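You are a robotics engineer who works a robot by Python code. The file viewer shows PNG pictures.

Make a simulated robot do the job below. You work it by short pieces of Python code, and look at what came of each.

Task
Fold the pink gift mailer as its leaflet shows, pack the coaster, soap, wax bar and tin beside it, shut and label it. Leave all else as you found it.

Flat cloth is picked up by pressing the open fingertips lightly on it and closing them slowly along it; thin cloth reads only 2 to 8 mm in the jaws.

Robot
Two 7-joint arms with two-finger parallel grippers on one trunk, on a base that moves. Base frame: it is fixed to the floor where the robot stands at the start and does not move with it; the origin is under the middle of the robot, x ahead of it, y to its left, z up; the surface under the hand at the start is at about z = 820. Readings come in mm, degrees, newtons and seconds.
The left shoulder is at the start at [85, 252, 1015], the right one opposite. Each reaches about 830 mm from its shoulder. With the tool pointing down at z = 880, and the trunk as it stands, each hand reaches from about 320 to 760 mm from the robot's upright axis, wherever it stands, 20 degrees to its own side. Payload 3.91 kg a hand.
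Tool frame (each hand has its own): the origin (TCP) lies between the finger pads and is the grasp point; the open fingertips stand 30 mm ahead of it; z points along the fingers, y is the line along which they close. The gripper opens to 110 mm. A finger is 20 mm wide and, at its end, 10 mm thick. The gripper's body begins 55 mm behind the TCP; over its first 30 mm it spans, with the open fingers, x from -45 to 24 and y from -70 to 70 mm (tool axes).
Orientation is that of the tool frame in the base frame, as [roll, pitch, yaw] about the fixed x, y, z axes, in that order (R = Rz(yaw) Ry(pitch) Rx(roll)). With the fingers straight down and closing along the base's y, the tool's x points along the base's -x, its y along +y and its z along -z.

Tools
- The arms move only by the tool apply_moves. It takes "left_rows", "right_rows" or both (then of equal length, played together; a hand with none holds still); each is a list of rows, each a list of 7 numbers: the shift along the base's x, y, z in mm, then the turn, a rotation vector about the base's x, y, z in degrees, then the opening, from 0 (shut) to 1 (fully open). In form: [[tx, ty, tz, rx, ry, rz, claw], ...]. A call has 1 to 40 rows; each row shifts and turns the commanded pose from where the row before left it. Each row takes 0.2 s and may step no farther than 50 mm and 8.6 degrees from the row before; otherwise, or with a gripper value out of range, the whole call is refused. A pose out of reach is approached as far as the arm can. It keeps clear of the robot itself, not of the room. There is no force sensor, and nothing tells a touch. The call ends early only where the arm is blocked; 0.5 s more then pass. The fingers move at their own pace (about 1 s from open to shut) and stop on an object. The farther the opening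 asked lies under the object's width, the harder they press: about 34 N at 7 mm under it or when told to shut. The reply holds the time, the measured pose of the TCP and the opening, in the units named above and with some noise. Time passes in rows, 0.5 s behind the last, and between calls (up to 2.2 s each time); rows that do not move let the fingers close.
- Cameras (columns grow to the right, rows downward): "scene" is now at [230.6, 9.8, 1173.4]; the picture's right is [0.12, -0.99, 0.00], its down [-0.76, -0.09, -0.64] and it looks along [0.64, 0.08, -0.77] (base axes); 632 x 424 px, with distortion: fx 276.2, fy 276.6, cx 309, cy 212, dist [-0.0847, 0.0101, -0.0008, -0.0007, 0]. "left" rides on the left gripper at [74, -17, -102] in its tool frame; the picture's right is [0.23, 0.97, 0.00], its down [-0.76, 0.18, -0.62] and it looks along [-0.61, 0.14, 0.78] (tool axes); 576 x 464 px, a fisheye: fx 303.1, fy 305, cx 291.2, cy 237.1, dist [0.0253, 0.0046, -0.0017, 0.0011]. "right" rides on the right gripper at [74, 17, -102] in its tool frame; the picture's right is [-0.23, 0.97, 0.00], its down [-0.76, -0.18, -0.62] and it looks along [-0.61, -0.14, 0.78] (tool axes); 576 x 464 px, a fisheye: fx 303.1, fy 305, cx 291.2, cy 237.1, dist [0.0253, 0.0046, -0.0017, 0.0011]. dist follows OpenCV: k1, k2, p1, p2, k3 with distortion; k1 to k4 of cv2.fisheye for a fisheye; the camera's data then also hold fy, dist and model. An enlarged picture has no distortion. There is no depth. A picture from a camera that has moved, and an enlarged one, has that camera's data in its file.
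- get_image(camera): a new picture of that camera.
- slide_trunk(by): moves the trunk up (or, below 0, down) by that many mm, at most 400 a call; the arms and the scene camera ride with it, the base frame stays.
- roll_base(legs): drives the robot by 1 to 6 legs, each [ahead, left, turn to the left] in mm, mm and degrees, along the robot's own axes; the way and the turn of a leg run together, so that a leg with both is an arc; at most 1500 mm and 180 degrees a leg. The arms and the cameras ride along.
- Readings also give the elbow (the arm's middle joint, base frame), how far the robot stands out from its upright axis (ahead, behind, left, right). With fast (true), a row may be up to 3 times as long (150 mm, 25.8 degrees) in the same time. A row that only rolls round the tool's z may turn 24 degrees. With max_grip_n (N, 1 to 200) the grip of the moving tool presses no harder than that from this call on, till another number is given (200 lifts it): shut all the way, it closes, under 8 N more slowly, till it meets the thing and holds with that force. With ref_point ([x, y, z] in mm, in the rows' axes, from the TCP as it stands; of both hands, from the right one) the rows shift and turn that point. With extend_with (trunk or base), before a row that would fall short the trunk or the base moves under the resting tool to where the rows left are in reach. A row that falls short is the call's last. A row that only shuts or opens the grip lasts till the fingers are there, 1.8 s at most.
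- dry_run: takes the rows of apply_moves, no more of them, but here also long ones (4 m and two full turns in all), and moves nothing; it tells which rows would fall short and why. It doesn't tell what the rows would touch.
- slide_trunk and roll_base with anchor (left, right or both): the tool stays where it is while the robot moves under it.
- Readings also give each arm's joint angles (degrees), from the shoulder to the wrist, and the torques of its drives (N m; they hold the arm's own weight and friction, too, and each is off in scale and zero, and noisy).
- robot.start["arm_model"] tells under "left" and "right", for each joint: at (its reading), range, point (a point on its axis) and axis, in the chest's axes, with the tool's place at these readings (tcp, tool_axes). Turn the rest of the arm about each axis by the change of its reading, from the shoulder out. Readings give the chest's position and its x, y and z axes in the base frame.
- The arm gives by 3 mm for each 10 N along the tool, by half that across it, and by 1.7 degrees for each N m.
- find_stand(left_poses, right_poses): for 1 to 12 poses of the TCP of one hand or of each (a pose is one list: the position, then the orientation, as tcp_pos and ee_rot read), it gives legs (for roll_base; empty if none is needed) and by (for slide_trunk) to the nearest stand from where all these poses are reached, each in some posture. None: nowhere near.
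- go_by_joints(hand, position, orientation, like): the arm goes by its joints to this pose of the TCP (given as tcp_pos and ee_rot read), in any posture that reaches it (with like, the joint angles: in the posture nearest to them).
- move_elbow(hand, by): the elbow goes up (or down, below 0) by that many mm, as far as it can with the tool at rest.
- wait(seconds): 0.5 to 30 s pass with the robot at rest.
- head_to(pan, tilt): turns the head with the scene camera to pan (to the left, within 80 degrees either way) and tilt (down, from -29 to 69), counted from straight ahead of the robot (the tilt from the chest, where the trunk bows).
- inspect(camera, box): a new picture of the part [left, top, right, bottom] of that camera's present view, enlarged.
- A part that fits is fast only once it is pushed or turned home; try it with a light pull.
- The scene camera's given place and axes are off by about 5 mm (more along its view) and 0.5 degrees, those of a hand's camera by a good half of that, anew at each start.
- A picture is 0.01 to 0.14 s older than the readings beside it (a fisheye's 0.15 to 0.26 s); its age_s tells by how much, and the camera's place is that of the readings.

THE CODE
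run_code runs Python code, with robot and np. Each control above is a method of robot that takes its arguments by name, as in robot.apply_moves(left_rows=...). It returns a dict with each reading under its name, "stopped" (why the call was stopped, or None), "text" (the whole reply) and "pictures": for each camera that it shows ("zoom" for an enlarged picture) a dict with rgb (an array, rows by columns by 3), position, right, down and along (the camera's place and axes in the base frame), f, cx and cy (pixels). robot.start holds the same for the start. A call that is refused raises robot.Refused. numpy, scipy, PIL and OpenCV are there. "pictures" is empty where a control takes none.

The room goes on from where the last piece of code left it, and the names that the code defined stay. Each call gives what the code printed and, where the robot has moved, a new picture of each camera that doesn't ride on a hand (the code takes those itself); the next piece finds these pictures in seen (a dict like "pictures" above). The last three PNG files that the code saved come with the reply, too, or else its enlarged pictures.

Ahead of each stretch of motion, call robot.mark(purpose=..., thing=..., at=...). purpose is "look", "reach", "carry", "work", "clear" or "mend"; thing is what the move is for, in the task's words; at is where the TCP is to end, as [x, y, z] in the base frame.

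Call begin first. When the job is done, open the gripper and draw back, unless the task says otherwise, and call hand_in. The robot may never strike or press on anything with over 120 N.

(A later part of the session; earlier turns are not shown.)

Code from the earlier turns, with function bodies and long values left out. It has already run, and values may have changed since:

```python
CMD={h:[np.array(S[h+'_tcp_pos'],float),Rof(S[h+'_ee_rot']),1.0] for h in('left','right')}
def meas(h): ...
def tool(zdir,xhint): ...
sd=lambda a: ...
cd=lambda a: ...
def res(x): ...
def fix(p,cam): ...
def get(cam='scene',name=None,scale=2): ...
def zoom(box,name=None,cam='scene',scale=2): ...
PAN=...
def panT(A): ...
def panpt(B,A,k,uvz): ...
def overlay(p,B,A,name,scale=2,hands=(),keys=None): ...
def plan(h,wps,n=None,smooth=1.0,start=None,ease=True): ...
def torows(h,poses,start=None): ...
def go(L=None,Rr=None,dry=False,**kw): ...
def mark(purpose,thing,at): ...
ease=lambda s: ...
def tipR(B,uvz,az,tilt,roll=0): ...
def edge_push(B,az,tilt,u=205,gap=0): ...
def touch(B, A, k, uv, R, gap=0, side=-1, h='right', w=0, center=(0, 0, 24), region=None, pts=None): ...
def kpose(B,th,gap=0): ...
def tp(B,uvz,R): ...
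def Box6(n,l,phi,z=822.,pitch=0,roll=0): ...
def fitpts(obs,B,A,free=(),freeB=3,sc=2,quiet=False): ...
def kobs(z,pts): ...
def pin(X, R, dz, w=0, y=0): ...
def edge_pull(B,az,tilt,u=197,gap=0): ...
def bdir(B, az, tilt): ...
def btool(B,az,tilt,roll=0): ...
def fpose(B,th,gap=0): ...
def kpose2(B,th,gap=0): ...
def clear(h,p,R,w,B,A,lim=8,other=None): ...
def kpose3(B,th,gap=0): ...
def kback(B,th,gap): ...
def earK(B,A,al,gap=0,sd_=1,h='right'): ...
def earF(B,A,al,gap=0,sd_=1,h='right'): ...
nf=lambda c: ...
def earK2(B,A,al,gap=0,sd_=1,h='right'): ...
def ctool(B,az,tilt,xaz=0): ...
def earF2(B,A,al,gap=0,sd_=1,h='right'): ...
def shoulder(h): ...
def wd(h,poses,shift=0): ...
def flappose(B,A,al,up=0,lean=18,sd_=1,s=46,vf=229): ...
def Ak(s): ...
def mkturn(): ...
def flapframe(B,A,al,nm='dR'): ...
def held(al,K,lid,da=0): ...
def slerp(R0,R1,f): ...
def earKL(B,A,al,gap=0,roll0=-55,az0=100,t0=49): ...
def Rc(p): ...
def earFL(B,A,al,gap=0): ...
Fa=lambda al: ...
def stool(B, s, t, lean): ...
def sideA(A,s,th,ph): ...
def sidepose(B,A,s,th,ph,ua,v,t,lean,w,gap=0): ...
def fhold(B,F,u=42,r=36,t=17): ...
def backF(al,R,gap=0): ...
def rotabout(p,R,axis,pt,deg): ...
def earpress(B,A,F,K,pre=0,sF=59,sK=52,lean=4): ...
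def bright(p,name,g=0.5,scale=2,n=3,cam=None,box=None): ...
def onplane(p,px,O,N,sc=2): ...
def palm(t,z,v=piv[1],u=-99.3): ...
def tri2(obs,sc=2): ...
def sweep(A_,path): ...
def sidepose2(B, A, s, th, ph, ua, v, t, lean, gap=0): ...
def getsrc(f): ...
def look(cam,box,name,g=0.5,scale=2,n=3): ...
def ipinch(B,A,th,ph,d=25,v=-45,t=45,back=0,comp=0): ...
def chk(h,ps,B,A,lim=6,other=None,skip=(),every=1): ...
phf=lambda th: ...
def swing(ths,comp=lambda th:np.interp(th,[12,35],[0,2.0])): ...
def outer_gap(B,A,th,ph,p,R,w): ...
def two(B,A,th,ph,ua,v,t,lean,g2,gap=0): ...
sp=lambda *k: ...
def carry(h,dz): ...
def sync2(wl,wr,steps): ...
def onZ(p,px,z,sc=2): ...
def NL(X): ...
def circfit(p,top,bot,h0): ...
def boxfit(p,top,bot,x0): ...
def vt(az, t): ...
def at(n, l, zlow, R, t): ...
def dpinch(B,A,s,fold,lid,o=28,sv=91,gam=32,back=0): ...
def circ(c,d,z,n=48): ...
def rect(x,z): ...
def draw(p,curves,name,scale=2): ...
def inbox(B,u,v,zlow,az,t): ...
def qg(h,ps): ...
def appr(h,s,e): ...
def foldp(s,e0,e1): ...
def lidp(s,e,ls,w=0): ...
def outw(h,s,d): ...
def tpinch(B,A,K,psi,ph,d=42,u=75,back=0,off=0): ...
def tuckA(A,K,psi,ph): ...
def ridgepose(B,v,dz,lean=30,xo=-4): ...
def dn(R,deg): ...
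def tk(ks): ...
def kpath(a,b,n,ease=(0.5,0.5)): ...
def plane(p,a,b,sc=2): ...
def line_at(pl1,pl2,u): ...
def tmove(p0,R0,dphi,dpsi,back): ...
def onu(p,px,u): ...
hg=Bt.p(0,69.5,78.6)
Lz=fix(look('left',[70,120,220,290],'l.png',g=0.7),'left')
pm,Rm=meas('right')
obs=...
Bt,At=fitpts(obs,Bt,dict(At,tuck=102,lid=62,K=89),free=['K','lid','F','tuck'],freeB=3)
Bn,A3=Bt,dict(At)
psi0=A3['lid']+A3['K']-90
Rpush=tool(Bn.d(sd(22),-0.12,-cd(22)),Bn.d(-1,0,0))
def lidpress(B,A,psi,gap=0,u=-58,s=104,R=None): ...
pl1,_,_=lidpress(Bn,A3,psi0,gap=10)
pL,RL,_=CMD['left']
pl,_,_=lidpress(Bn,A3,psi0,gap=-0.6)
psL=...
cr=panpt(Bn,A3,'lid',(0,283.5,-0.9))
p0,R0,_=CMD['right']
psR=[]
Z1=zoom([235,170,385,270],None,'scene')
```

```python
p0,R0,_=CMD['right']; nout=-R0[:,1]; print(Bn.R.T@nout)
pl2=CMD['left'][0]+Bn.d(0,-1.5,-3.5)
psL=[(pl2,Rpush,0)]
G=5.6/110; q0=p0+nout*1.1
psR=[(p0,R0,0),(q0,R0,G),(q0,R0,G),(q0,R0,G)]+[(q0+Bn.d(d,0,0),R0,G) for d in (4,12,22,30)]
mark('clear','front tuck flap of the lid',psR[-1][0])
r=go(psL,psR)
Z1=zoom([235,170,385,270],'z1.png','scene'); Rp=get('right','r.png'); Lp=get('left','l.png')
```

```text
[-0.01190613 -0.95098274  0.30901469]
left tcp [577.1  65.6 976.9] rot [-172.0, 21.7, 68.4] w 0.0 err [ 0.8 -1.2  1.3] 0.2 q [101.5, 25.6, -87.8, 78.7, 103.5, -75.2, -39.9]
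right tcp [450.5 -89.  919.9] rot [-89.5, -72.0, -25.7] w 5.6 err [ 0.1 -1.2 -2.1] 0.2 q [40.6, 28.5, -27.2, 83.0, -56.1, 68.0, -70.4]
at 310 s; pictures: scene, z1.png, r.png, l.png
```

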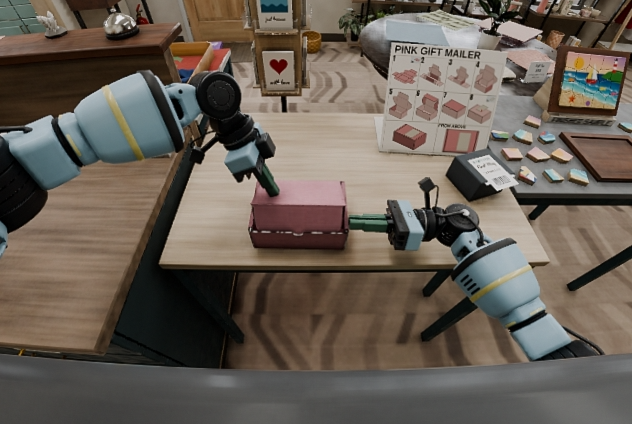

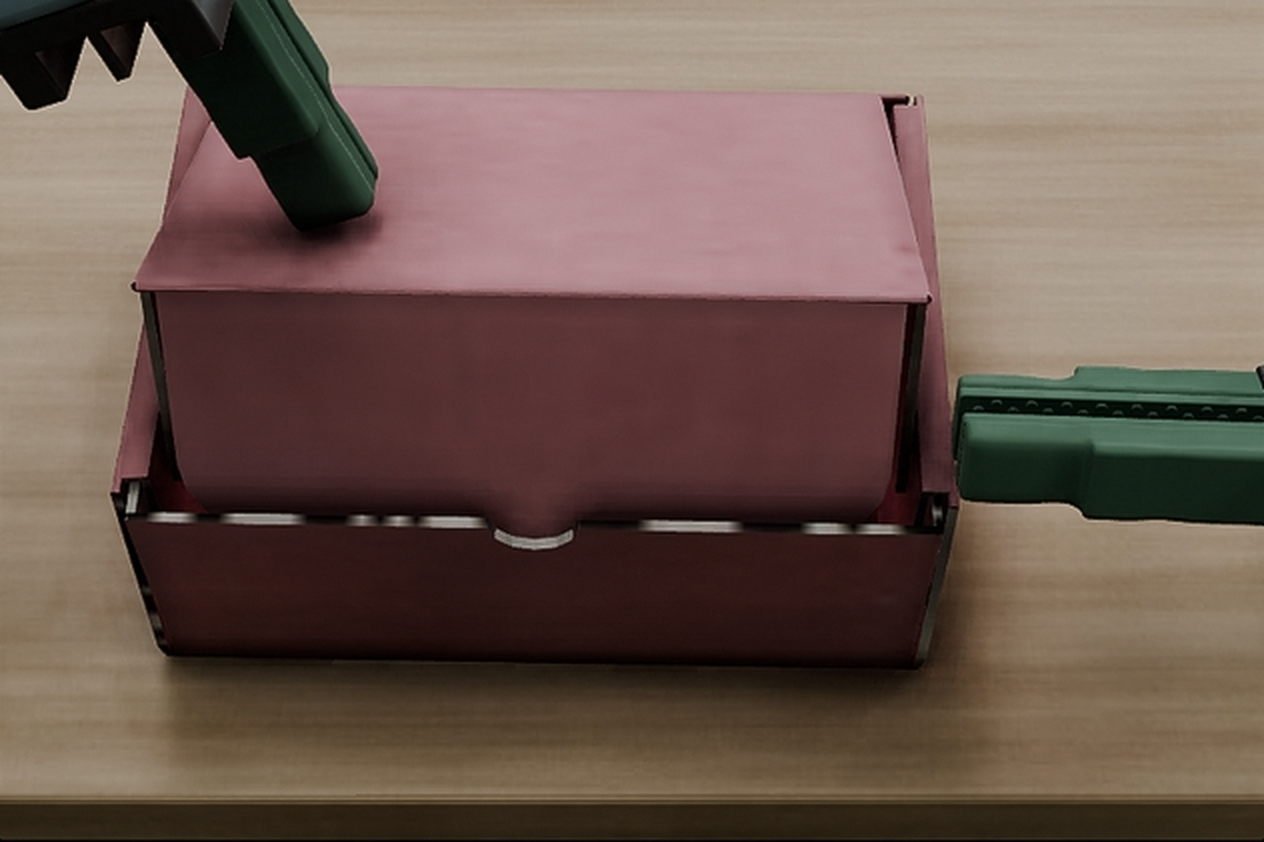

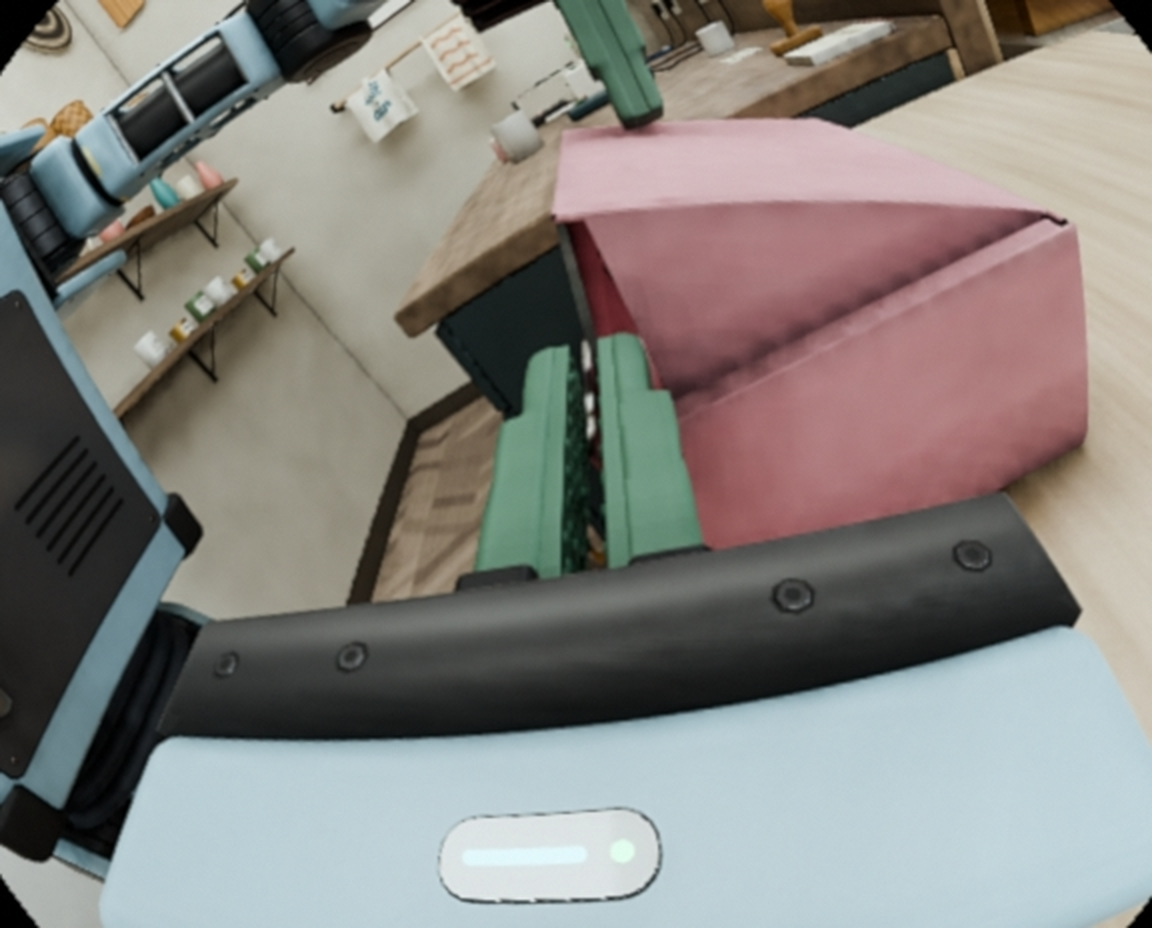

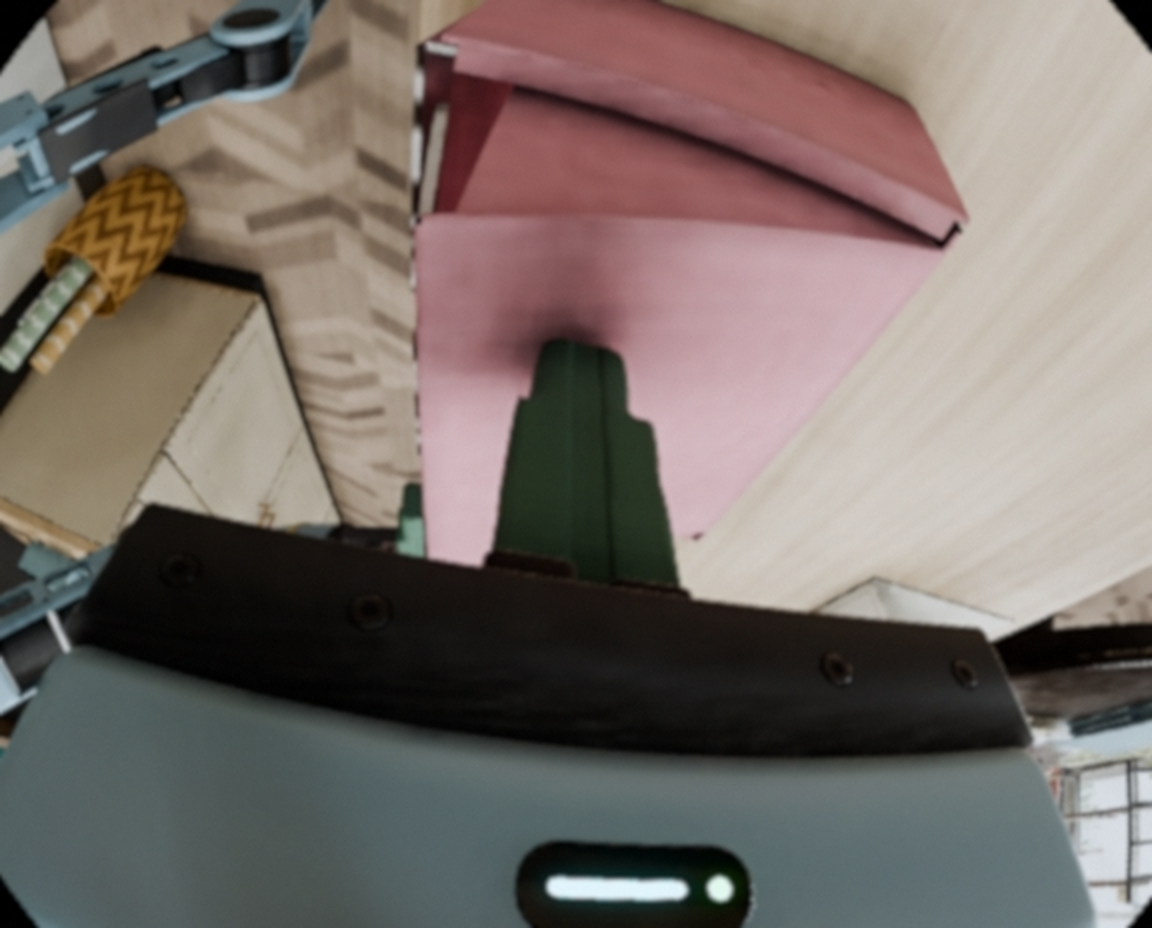

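```python
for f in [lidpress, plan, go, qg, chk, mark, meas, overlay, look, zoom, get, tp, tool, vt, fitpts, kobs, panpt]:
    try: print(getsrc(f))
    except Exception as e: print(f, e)
print(Bn, A3)
print(meas('left'), meas('right'))
Z0=zoom([200,90,440,290],'z0','scene')
```

```text
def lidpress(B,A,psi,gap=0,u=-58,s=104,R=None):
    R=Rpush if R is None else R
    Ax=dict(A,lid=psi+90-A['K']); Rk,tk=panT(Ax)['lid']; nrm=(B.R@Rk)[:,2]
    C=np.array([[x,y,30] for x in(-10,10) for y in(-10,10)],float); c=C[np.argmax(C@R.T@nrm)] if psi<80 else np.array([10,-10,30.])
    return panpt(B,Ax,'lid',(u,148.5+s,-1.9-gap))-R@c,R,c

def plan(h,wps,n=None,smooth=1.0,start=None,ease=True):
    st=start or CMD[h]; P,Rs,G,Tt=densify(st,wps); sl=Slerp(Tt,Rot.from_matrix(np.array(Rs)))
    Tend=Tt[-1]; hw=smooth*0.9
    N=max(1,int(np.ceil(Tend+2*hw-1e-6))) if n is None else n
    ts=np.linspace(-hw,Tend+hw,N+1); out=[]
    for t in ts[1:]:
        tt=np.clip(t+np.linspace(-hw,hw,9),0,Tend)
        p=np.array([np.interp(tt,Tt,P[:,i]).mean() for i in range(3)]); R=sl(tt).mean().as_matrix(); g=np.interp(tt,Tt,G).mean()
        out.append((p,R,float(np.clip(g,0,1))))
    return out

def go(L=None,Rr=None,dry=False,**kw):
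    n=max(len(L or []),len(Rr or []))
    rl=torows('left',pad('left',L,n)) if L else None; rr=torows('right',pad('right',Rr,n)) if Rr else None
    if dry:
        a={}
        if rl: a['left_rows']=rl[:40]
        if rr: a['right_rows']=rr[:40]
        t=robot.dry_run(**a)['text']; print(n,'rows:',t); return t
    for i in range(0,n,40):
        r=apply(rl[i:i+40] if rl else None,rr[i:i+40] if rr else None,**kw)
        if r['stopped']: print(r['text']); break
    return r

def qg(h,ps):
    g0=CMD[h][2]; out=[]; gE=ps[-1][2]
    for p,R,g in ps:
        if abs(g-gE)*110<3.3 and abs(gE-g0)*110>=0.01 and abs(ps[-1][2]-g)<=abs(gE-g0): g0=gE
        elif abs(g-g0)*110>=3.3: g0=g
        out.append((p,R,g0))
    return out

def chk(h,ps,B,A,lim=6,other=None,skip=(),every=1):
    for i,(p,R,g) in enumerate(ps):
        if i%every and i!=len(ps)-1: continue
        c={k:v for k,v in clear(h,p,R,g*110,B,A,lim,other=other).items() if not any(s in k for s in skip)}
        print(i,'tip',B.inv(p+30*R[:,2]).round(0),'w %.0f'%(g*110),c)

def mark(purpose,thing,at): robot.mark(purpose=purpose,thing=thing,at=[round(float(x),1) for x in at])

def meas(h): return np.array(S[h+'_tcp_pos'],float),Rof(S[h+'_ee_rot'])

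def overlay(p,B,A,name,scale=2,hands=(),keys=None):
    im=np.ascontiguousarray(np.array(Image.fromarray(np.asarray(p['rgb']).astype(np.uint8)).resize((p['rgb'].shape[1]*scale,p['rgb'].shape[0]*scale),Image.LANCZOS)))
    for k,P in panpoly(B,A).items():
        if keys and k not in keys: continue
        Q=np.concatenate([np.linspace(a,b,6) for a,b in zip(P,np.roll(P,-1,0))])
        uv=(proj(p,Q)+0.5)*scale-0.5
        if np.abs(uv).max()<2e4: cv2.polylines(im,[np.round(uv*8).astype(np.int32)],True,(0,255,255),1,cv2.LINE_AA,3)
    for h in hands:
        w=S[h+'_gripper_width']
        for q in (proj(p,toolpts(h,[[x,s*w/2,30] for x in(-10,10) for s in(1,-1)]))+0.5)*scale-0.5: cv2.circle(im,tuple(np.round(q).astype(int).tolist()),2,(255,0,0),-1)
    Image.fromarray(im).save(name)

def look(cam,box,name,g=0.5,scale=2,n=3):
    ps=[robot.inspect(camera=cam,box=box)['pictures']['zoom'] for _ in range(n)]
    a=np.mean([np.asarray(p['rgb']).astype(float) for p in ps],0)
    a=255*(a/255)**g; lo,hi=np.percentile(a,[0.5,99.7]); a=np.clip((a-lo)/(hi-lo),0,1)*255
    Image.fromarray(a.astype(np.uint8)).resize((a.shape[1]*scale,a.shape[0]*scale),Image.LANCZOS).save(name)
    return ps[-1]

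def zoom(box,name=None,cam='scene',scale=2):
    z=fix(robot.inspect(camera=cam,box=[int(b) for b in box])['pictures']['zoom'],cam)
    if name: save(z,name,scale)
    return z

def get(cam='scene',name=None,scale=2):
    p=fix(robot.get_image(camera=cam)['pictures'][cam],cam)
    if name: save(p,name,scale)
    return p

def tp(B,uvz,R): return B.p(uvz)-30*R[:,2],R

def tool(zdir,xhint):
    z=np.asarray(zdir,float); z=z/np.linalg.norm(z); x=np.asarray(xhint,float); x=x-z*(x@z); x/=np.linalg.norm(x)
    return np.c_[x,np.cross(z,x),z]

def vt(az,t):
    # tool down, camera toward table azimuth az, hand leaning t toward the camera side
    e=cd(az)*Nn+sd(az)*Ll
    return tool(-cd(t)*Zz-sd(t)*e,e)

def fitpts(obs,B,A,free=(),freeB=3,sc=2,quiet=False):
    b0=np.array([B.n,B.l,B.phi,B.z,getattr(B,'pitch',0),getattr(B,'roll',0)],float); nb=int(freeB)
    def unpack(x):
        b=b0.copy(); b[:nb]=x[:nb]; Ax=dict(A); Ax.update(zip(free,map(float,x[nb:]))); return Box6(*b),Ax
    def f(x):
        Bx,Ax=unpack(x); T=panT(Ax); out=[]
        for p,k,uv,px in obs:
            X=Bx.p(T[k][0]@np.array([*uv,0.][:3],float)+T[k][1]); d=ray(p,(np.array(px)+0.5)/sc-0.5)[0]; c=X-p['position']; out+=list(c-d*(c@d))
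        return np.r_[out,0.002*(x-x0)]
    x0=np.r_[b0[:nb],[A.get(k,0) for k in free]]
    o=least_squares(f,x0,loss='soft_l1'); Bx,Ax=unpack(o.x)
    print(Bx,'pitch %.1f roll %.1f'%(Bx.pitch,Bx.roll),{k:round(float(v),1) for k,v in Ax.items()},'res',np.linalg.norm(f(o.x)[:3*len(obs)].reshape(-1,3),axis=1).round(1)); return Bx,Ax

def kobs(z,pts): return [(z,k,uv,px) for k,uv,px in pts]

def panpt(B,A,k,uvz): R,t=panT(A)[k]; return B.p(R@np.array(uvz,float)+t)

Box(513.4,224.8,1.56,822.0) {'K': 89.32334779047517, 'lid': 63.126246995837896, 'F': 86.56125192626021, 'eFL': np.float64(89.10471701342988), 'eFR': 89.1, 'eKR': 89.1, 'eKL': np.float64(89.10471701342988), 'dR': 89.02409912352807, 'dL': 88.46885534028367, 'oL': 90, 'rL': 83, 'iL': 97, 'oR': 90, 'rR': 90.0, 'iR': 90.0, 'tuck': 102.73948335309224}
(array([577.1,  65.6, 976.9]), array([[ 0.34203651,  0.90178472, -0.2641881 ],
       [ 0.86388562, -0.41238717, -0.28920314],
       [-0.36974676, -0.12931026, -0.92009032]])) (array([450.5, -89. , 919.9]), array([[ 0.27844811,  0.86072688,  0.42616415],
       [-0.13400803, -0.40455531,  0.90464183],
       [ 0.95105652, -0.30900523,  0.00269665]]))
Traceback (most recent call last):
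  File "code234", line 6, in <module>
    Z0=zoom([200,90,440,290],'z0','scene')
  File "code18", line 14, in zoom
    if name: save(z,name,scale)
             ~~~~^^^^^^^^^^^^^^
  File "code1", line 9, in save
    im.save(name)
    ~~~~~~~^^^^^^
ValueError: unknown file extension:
at 310 s; pictures: 783_zoom.png
```

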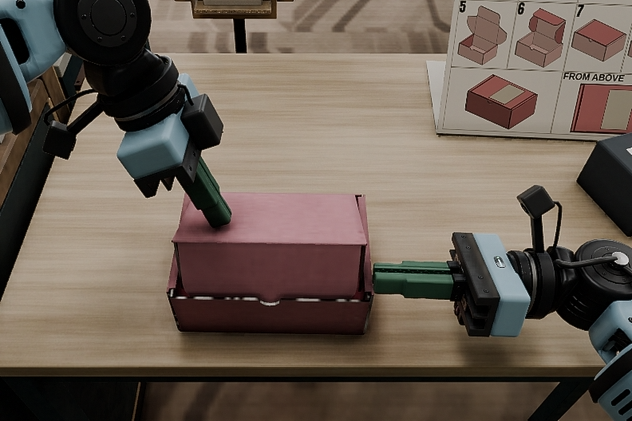

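```python
Z0=look('scene',[255,165,355,235],'z0.png',g=0.6,scale=2)
Z0=fix(Z0,'scene')
overlay(Z0,Bn,A3,'z1.png',hands=('left',))
Z1=get('right','z2.png')
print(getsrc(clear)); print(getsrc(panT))
```

```text
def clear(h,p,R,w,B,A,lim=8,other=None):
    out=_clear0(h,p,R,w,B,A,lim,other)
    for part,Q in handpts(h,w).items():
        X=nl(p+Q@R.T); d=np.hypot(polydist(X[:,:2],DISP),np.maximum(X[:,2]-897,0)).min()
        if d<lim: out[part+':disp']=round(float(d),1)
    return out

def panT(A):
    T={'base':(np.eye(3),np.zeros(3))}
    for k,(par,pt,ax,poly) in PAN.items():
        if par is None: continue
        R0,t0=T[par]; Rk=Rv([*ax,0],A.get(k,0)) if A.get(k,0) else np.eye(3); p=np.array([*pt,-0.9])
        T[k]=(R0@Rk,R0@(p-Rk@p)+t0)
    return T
at 310 s; pictures: z0.png, z1.png, z2.png
```

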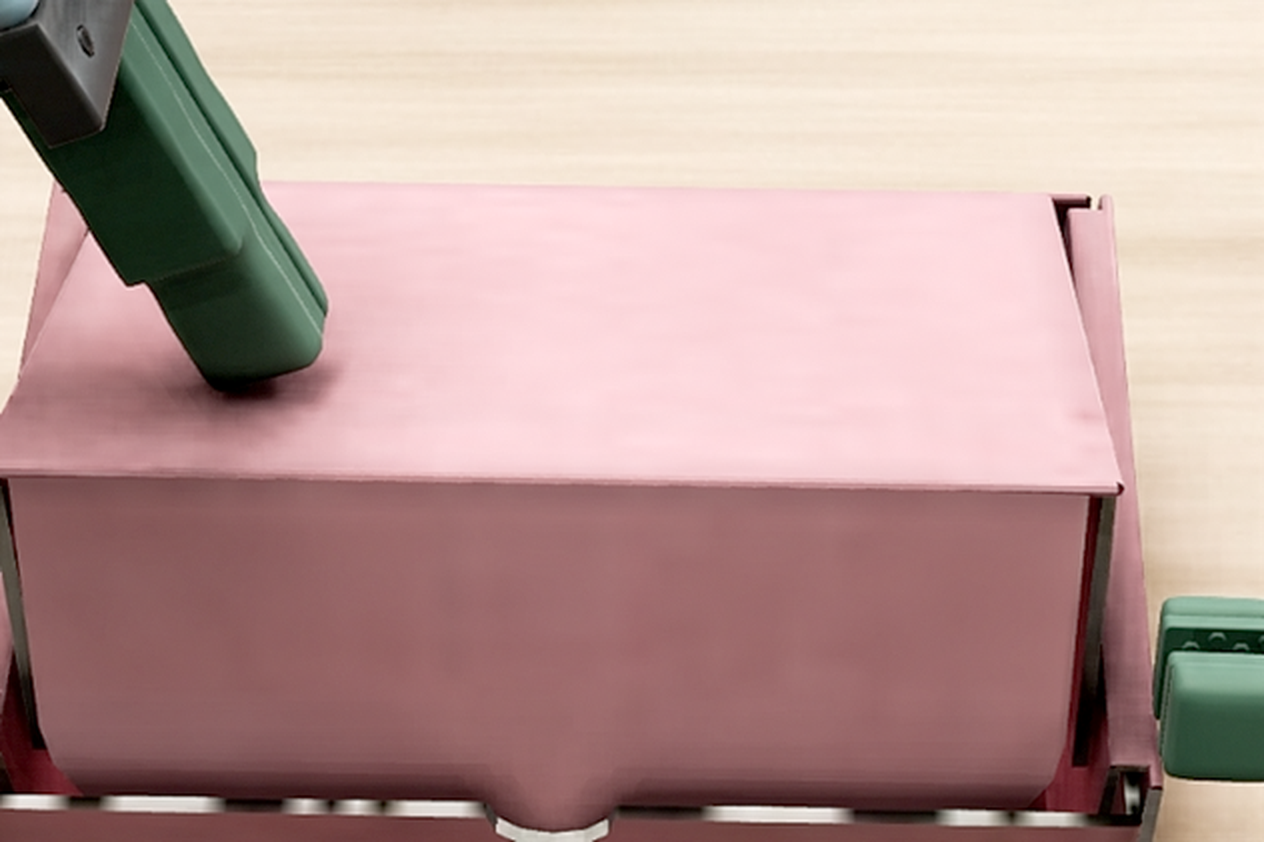

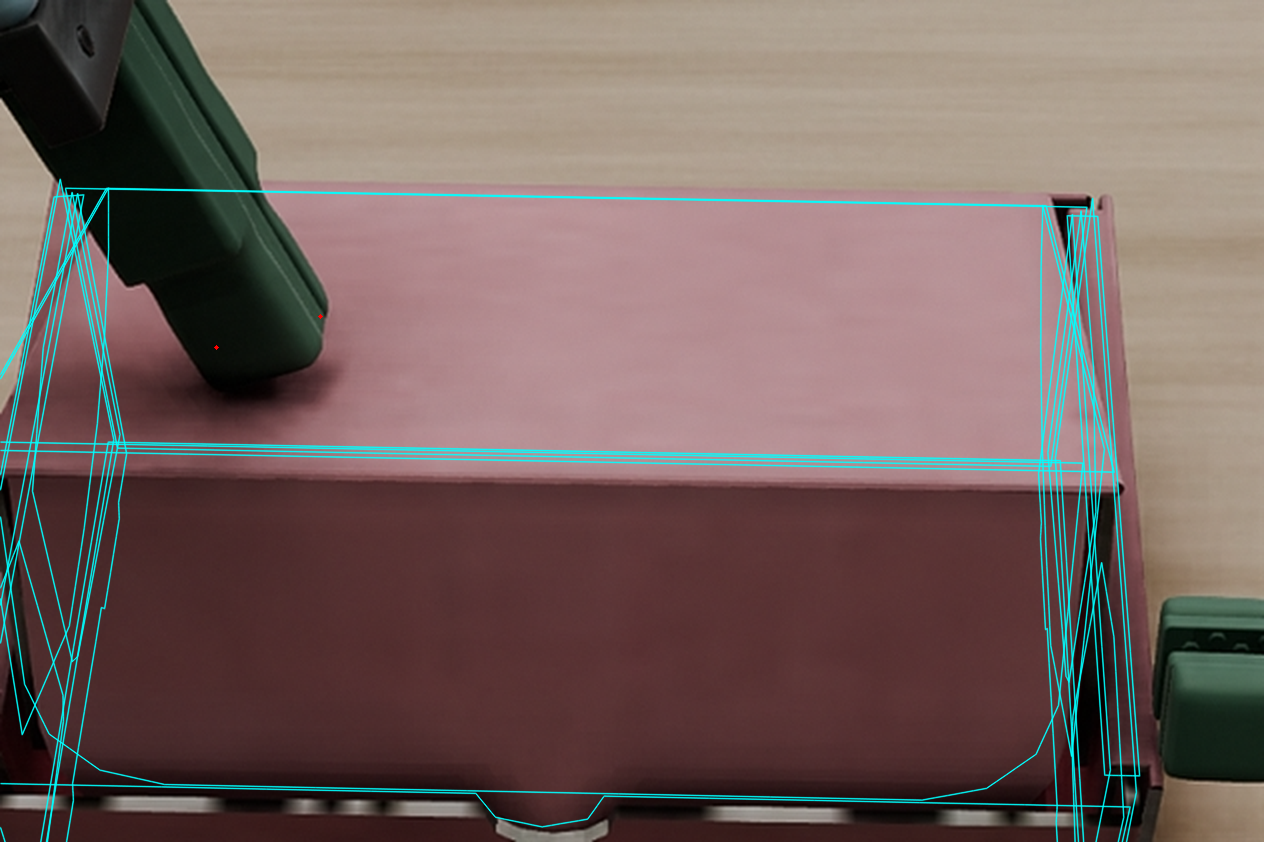

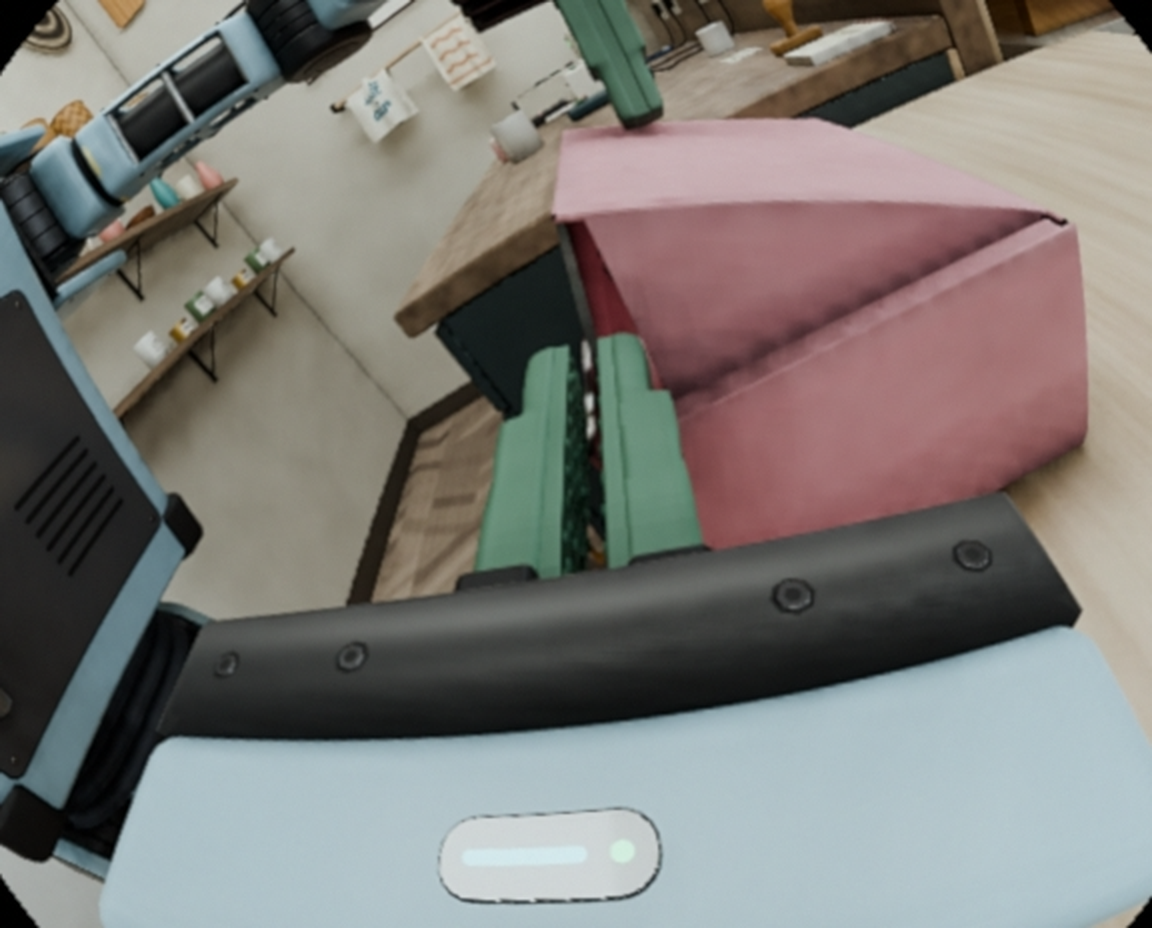

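```python
for k,v in PAN.items(): print(k,v[:3],np.array(v[3]).round(1).tolist())
Z0=zoom([235,160,385,260],'z0.png')
```

```text
base (None, None, None) [[-103, -69], [103, -69], [103, 69], [-103, 69]]
F ('base', (0, -69), (-1, 0)) [[-101, -69], [101, -69], [101, -148], [11, -148], [8, -140], [0, -137], [-8, -140], [-11, -148], [-101, -148]]
K ('base', (0, 69), (1, 0)) [[-101, 69], [101, 69], [101, 148], [-101, 148]]
lid ('K', (0, 148.5), (1, 0)) [[-93.0, 148.5], [93.0, 148.5], [93.0, 283.5], [-93.0, 283.5]]
tuck ('lid', (0, 283.5), (1, 0)) [[-88.0, 283.5], [88.0, 283.5], [88.0, 334.0], [85.0, 345.0], [77.0, 353.0], [66.0, 356.0], [-66.0, 356.0], [-77.0, 353.0], [-85.0, 345.0], [-88.0, 334.0]]
eFR ('F', (101, 0), (0, -1)) [[101.0, -72.5], [161.0, -72.5], [165.0, -76.0], [165.0, -130.0], [140.0, -143.0], [101.0, -146.0]]
eKR ('K', (101, 0), (0, -1)) [[101.0, 72.5], [161.0, 72.5], [165.0, 76.0], [165.0, 130.0], [140.0, 143.0], [101.0, 146.0]]
dR ('lid', (93, 0), (0, -1)) [[93.0, 151.0], [105.0, 153.0], [120.0, 160.0], [135.0, 171.0], [150.0, 188.0], [162.5, 206.0], [162.5, 251.0], [93.0, 276.0]]
oR ('base', (103, 0), (0, -1)) [[103.0, -70.5], [183.0, -70.5], [183.0, 70.5], [103.0, 70.5]]
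rR ('oR', (183, 0), (0, -1)) [[183.0, -66.5], [189.0, -66.5], [189.0, 66.5], [183.0, 66.5]]
iR ('rR', (189, 0), (0, -1)) [[189.0, -66.0], [266.0, -63.5], [266.0, -50.0], [269.0, -48.0], [269.0, -24.0], [266.0, -22.0], [266.0, 22.0], [269.0, 24.0], [269.0, 48.0], [266.0, 50.0], [266.0, 63.5], [189.0, 66.0]]
eFL ('F', (-101, 0), (0, 1)) [[-101.0, -72.5], [-161.0, -72.5], [-165.0, -76.0], [-165.0, -130.0], [-140.0, -143.0], [-101.0, -146.0]]
eKL ('K', (-101, 0), (0, 1)) [[-101.0, 72.5], [-161.0, 72.5], [-165.0, 76.0], [-165.0, 130.0], [-140.0, 143.0], [-101.0, 146.0]]
dL ('lid', (-93, 0), (0, 1)) [[-93.0, 151.0], [-105.0, 153.0], [-120.0, 160.0], [-135.0, 171.0], [-150.0, 188.0], [-162.5, 206.0], [-162.5, 251.0], [-93.0, 276.0]]
oL ('base', (-103, 0), (0, 1)) [[-103.0, -70.5], [-183.0, -70.5], [-183.0, 70.5], [-103.0, 70.5]]
rL ('oL', (-183, 0), (0, 1)) [[-183.0, -66.5], [-189.0, -66.5], [-189.0, 66.5], [-183.0, 66.5]]
iL ('rL', (-189, 0), (0, 1)) [[-189.0, -66.0], [-266.0, -63.5], [-266.0, -50.0], [-269.0, -48.0], [-269.0, -24.0], [-266.0, -22.0], [-266.0, 22.0], [-269.0, 24.0], [-269.0, 48.0], [-266.0, 50.0], [-266.0, 63.5], [-189.0, 66.0]]
at 310 s; pictures: z0.png
```

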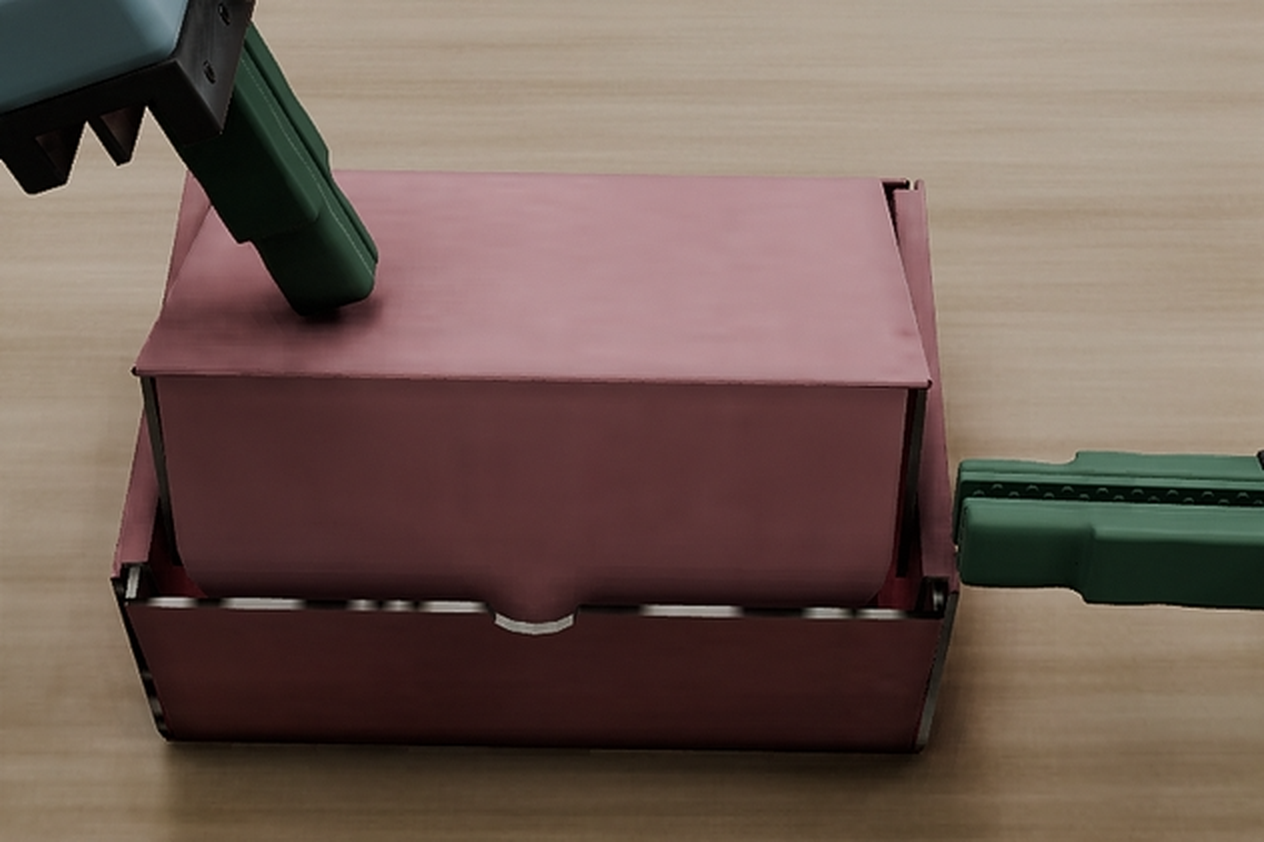

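```python
obs=kobs(Z0,[('base',(-104.5,-70.5,-1.5),(165,740)),('base',(104.5,-70.5,-1.5),(922,753)),('F',(-101,-148,-0.9),(126,602)),('F',(101,-148,-0.9),(940,616)),
('lid',(-93,283.5,-0.9),(135,372)),('lid',(93,283.5,-0.9),(930,384)),('lid',(93,148.5,-0.9),(884,181)),('K',(101,148,-0.9),(908,182)),('oR',(183,70.5,-0.9),(921,184)),('oR',(183,-70.5,-0.9),(954,588)),('oL',(-183,-70.5,-0.9),(113,579))])
Bn,A3=fitpts(obs,Bn,A3,free=('F','K','lid'))
overlay(Z0,Bn,A3,'z1.png',hands=('left',))
psi0=A3['K']+A3['lid']-90; print(psi0)
for ps_ in (60,62,64,66,70,75,80,85,90,92,94):
    p,R,c=lidpress(Bn,A3,ps_); print(ps_,p.round(1),c,Bn.inv(p+R@c).round(1))
print(CMD['left'], meas('left')[0])
```

```text
Box(514.3,222.9,1.33,822.0) pitch 0.0 roll 0.0 {'K': 89.3, 'lid': 65.5, 'F': 84.1, 'eFL': 89.1, 'eFR': 89.1, 'eKR': 89.1, 'eKL': 89.1, 'dR': 89.0, 'dL': 88.5, 'oL': 90.0, 'rL': 83.0, 'iL': 97.0, 'oR': 90.0, 'rR': 90.0, 'iR': 90.0, 'tuck': 102.7} res [0.8 0.8 0.7 1.3 0.9 0.5 0.4 0.8 1.8 0.7 1.4]
64.73277962139517
60 [579.9  63.  983.5] [ 10. -10.  30.] [-58.  -19.5 131.5]
62 [578.3  63.7 980.3] [ 10. -10.  30.] [-58.  -21.3 128.3]
64 [576.7  64.4 977.1] [ 10. -10.  30.] [-58.  -23.  125.1]
66 [575.3  65.1 973.8] [ 10. -10.  30.] [-58.  -24.6 121.8]
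70 [572.8  66.2 967.1] [ 10. -10.  30.] [-58.  -27.4 115.1]
75 [570.2  67.3 958.5] [ 10. -10.  30.] [-58.  -30.2 106.5]
80 [568.3  68.2 949.7] [ 10. -10.  30.] [-58.  -32.2  97.6]
85 [567.2  68.7 940.7] [ 10. -10.  30.] [-58.  -33.5  88.7]
90 [566.7  68.9 931.6] [ 10. -10.  30.] [-58.  -34.   79.6]
92 [566.8  68.9 928. ] [ 10. -10.  30.] [-58.  -33.9  76. ]
94 [566.9  68.8 924.4] [ 10. -10.  30.] [-58.  -33.8  72.3]
[array([576.28956188,  66.76525231, 975.57455193]), array([[ 0.33937053,  0.90344476, -0.26194505],
       [ 0.86531421, -0.40903901, -0.28968674],
       [-0.36886171, -0.12835363, -0.92057937]]), 0.0] [577.1  65.6 976.9]
at 310 s; pictures: z1.png
```

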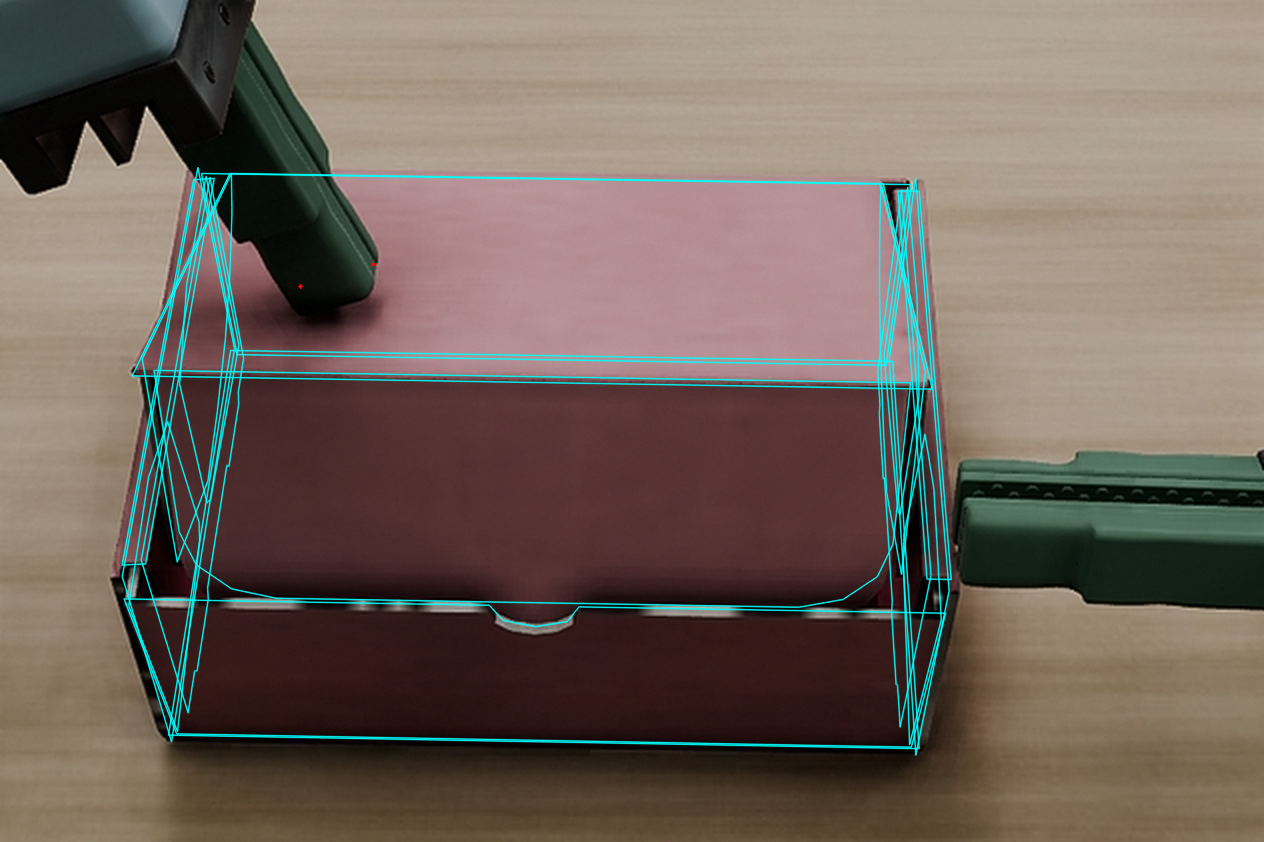

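```python
wps=[(*lidpress(Bn,A3,ps_,u=-60)[:2],0.0,7) for ps_ in (68,72,76,80,83)]
Lp=plan('left',wps)
print(len(Lp)); go(Lp,dry=True)
mark('work','lid of the mailer',lidpress(Bn,A3,91,u=-60)[0])
r=go(Lp)
print(meas('left')[0]-CMD['left'][0])
Z0=zoom([235,160,385,260],'z0.png'); Z1=get('right','z2.png')
```

```text
7
7 rows: every row is in reach
left tcp [569.1  68.7 944.3] rot [-172.0, 21.6, 68.4] w 0.0 err [ 0.7 -1.7  0. ] 0.2 q [98.7, 25.9, -89.9, 79.5, 101.8, -71.9, -40.2]
right tcp [447.8 -87.4 920.8] rot [-89.5, -72.0, -25.7] w 5.6 err [-2.6  0.4 -1.2] 0.2 q [40.4, 28.3, -27.3, 82.5, -56.1, 68.1, -70.7]
[ 0.73919162 -1.66211237  0.01731148]
at 312 s; pictures: scene, z0.png, z2.png
```

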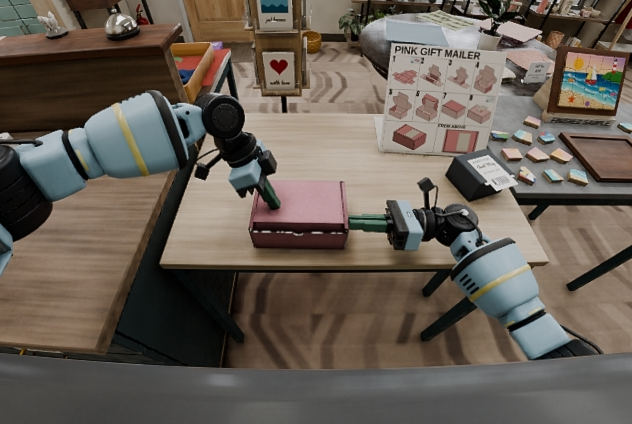

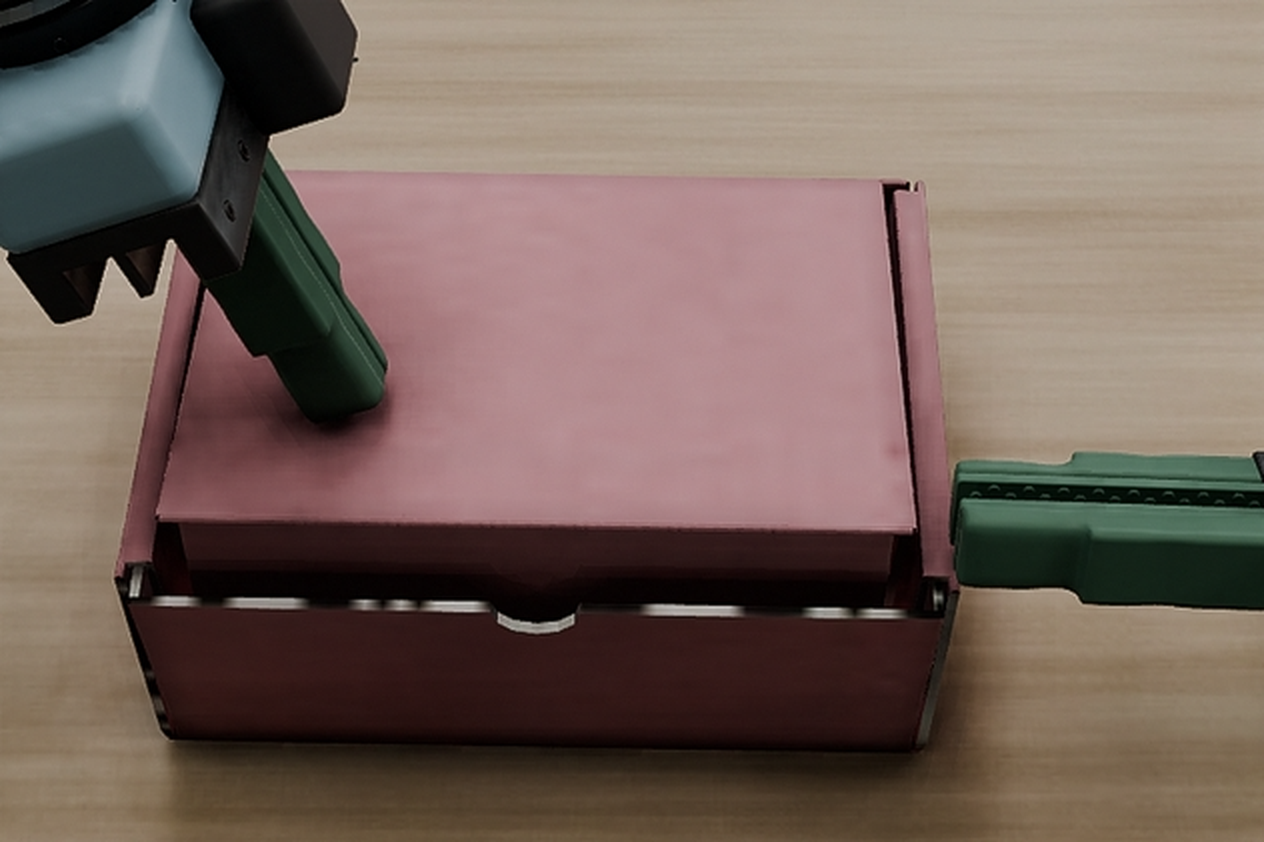

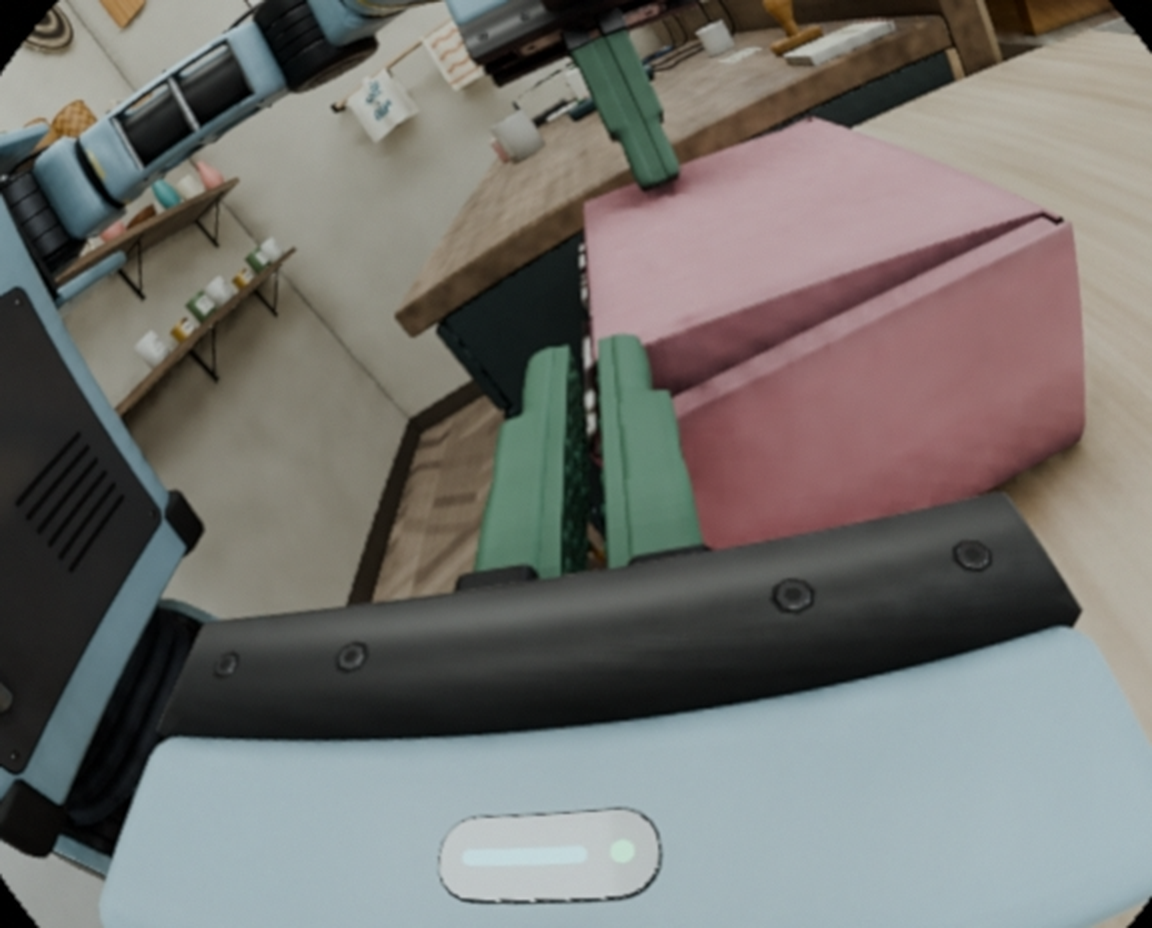

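```python
wps=[(*lidpress(Bn,A3,ps_,u=-60)[:2],0.0,4.5) for ps_ in (86,89,92.5)]
Lp=plan('left',wps)
r=go(Lp)
print(meas('left')[0]-CMD['left'][0], Bn.inv(meas('left')[0]+meas('left')[1]@np.array([10,-10,30.])))
Z0=zoom([235,160,385,260],'z0.png'); Z1=get('right','z2.png')
```

```text
left tcp [567.9  69.  930.2] rot [-172.2, 21.8, 68.4] w 0.0 err [ 0.3 -1.7  3.1] 0.2 q [97.2, 25.9, -90.1, 79.1, 100.9, -70.6, -40.8]
right tcp [447.5 -87.6 920.9] rot [-89.5, -72.0, -25.7] w 5.6 err [-2.9  0.2 -1.1] 0.2 q [40.4, 28.3, -27.3, 82.5, -56.1, 68.1, -70.7]
[ 0.3073616  -1.70617706  3.12163741] [-58.52333255 -32.86592987  78.14956166]
at 313 s; pictures: scene, z0.png, z2.png
```

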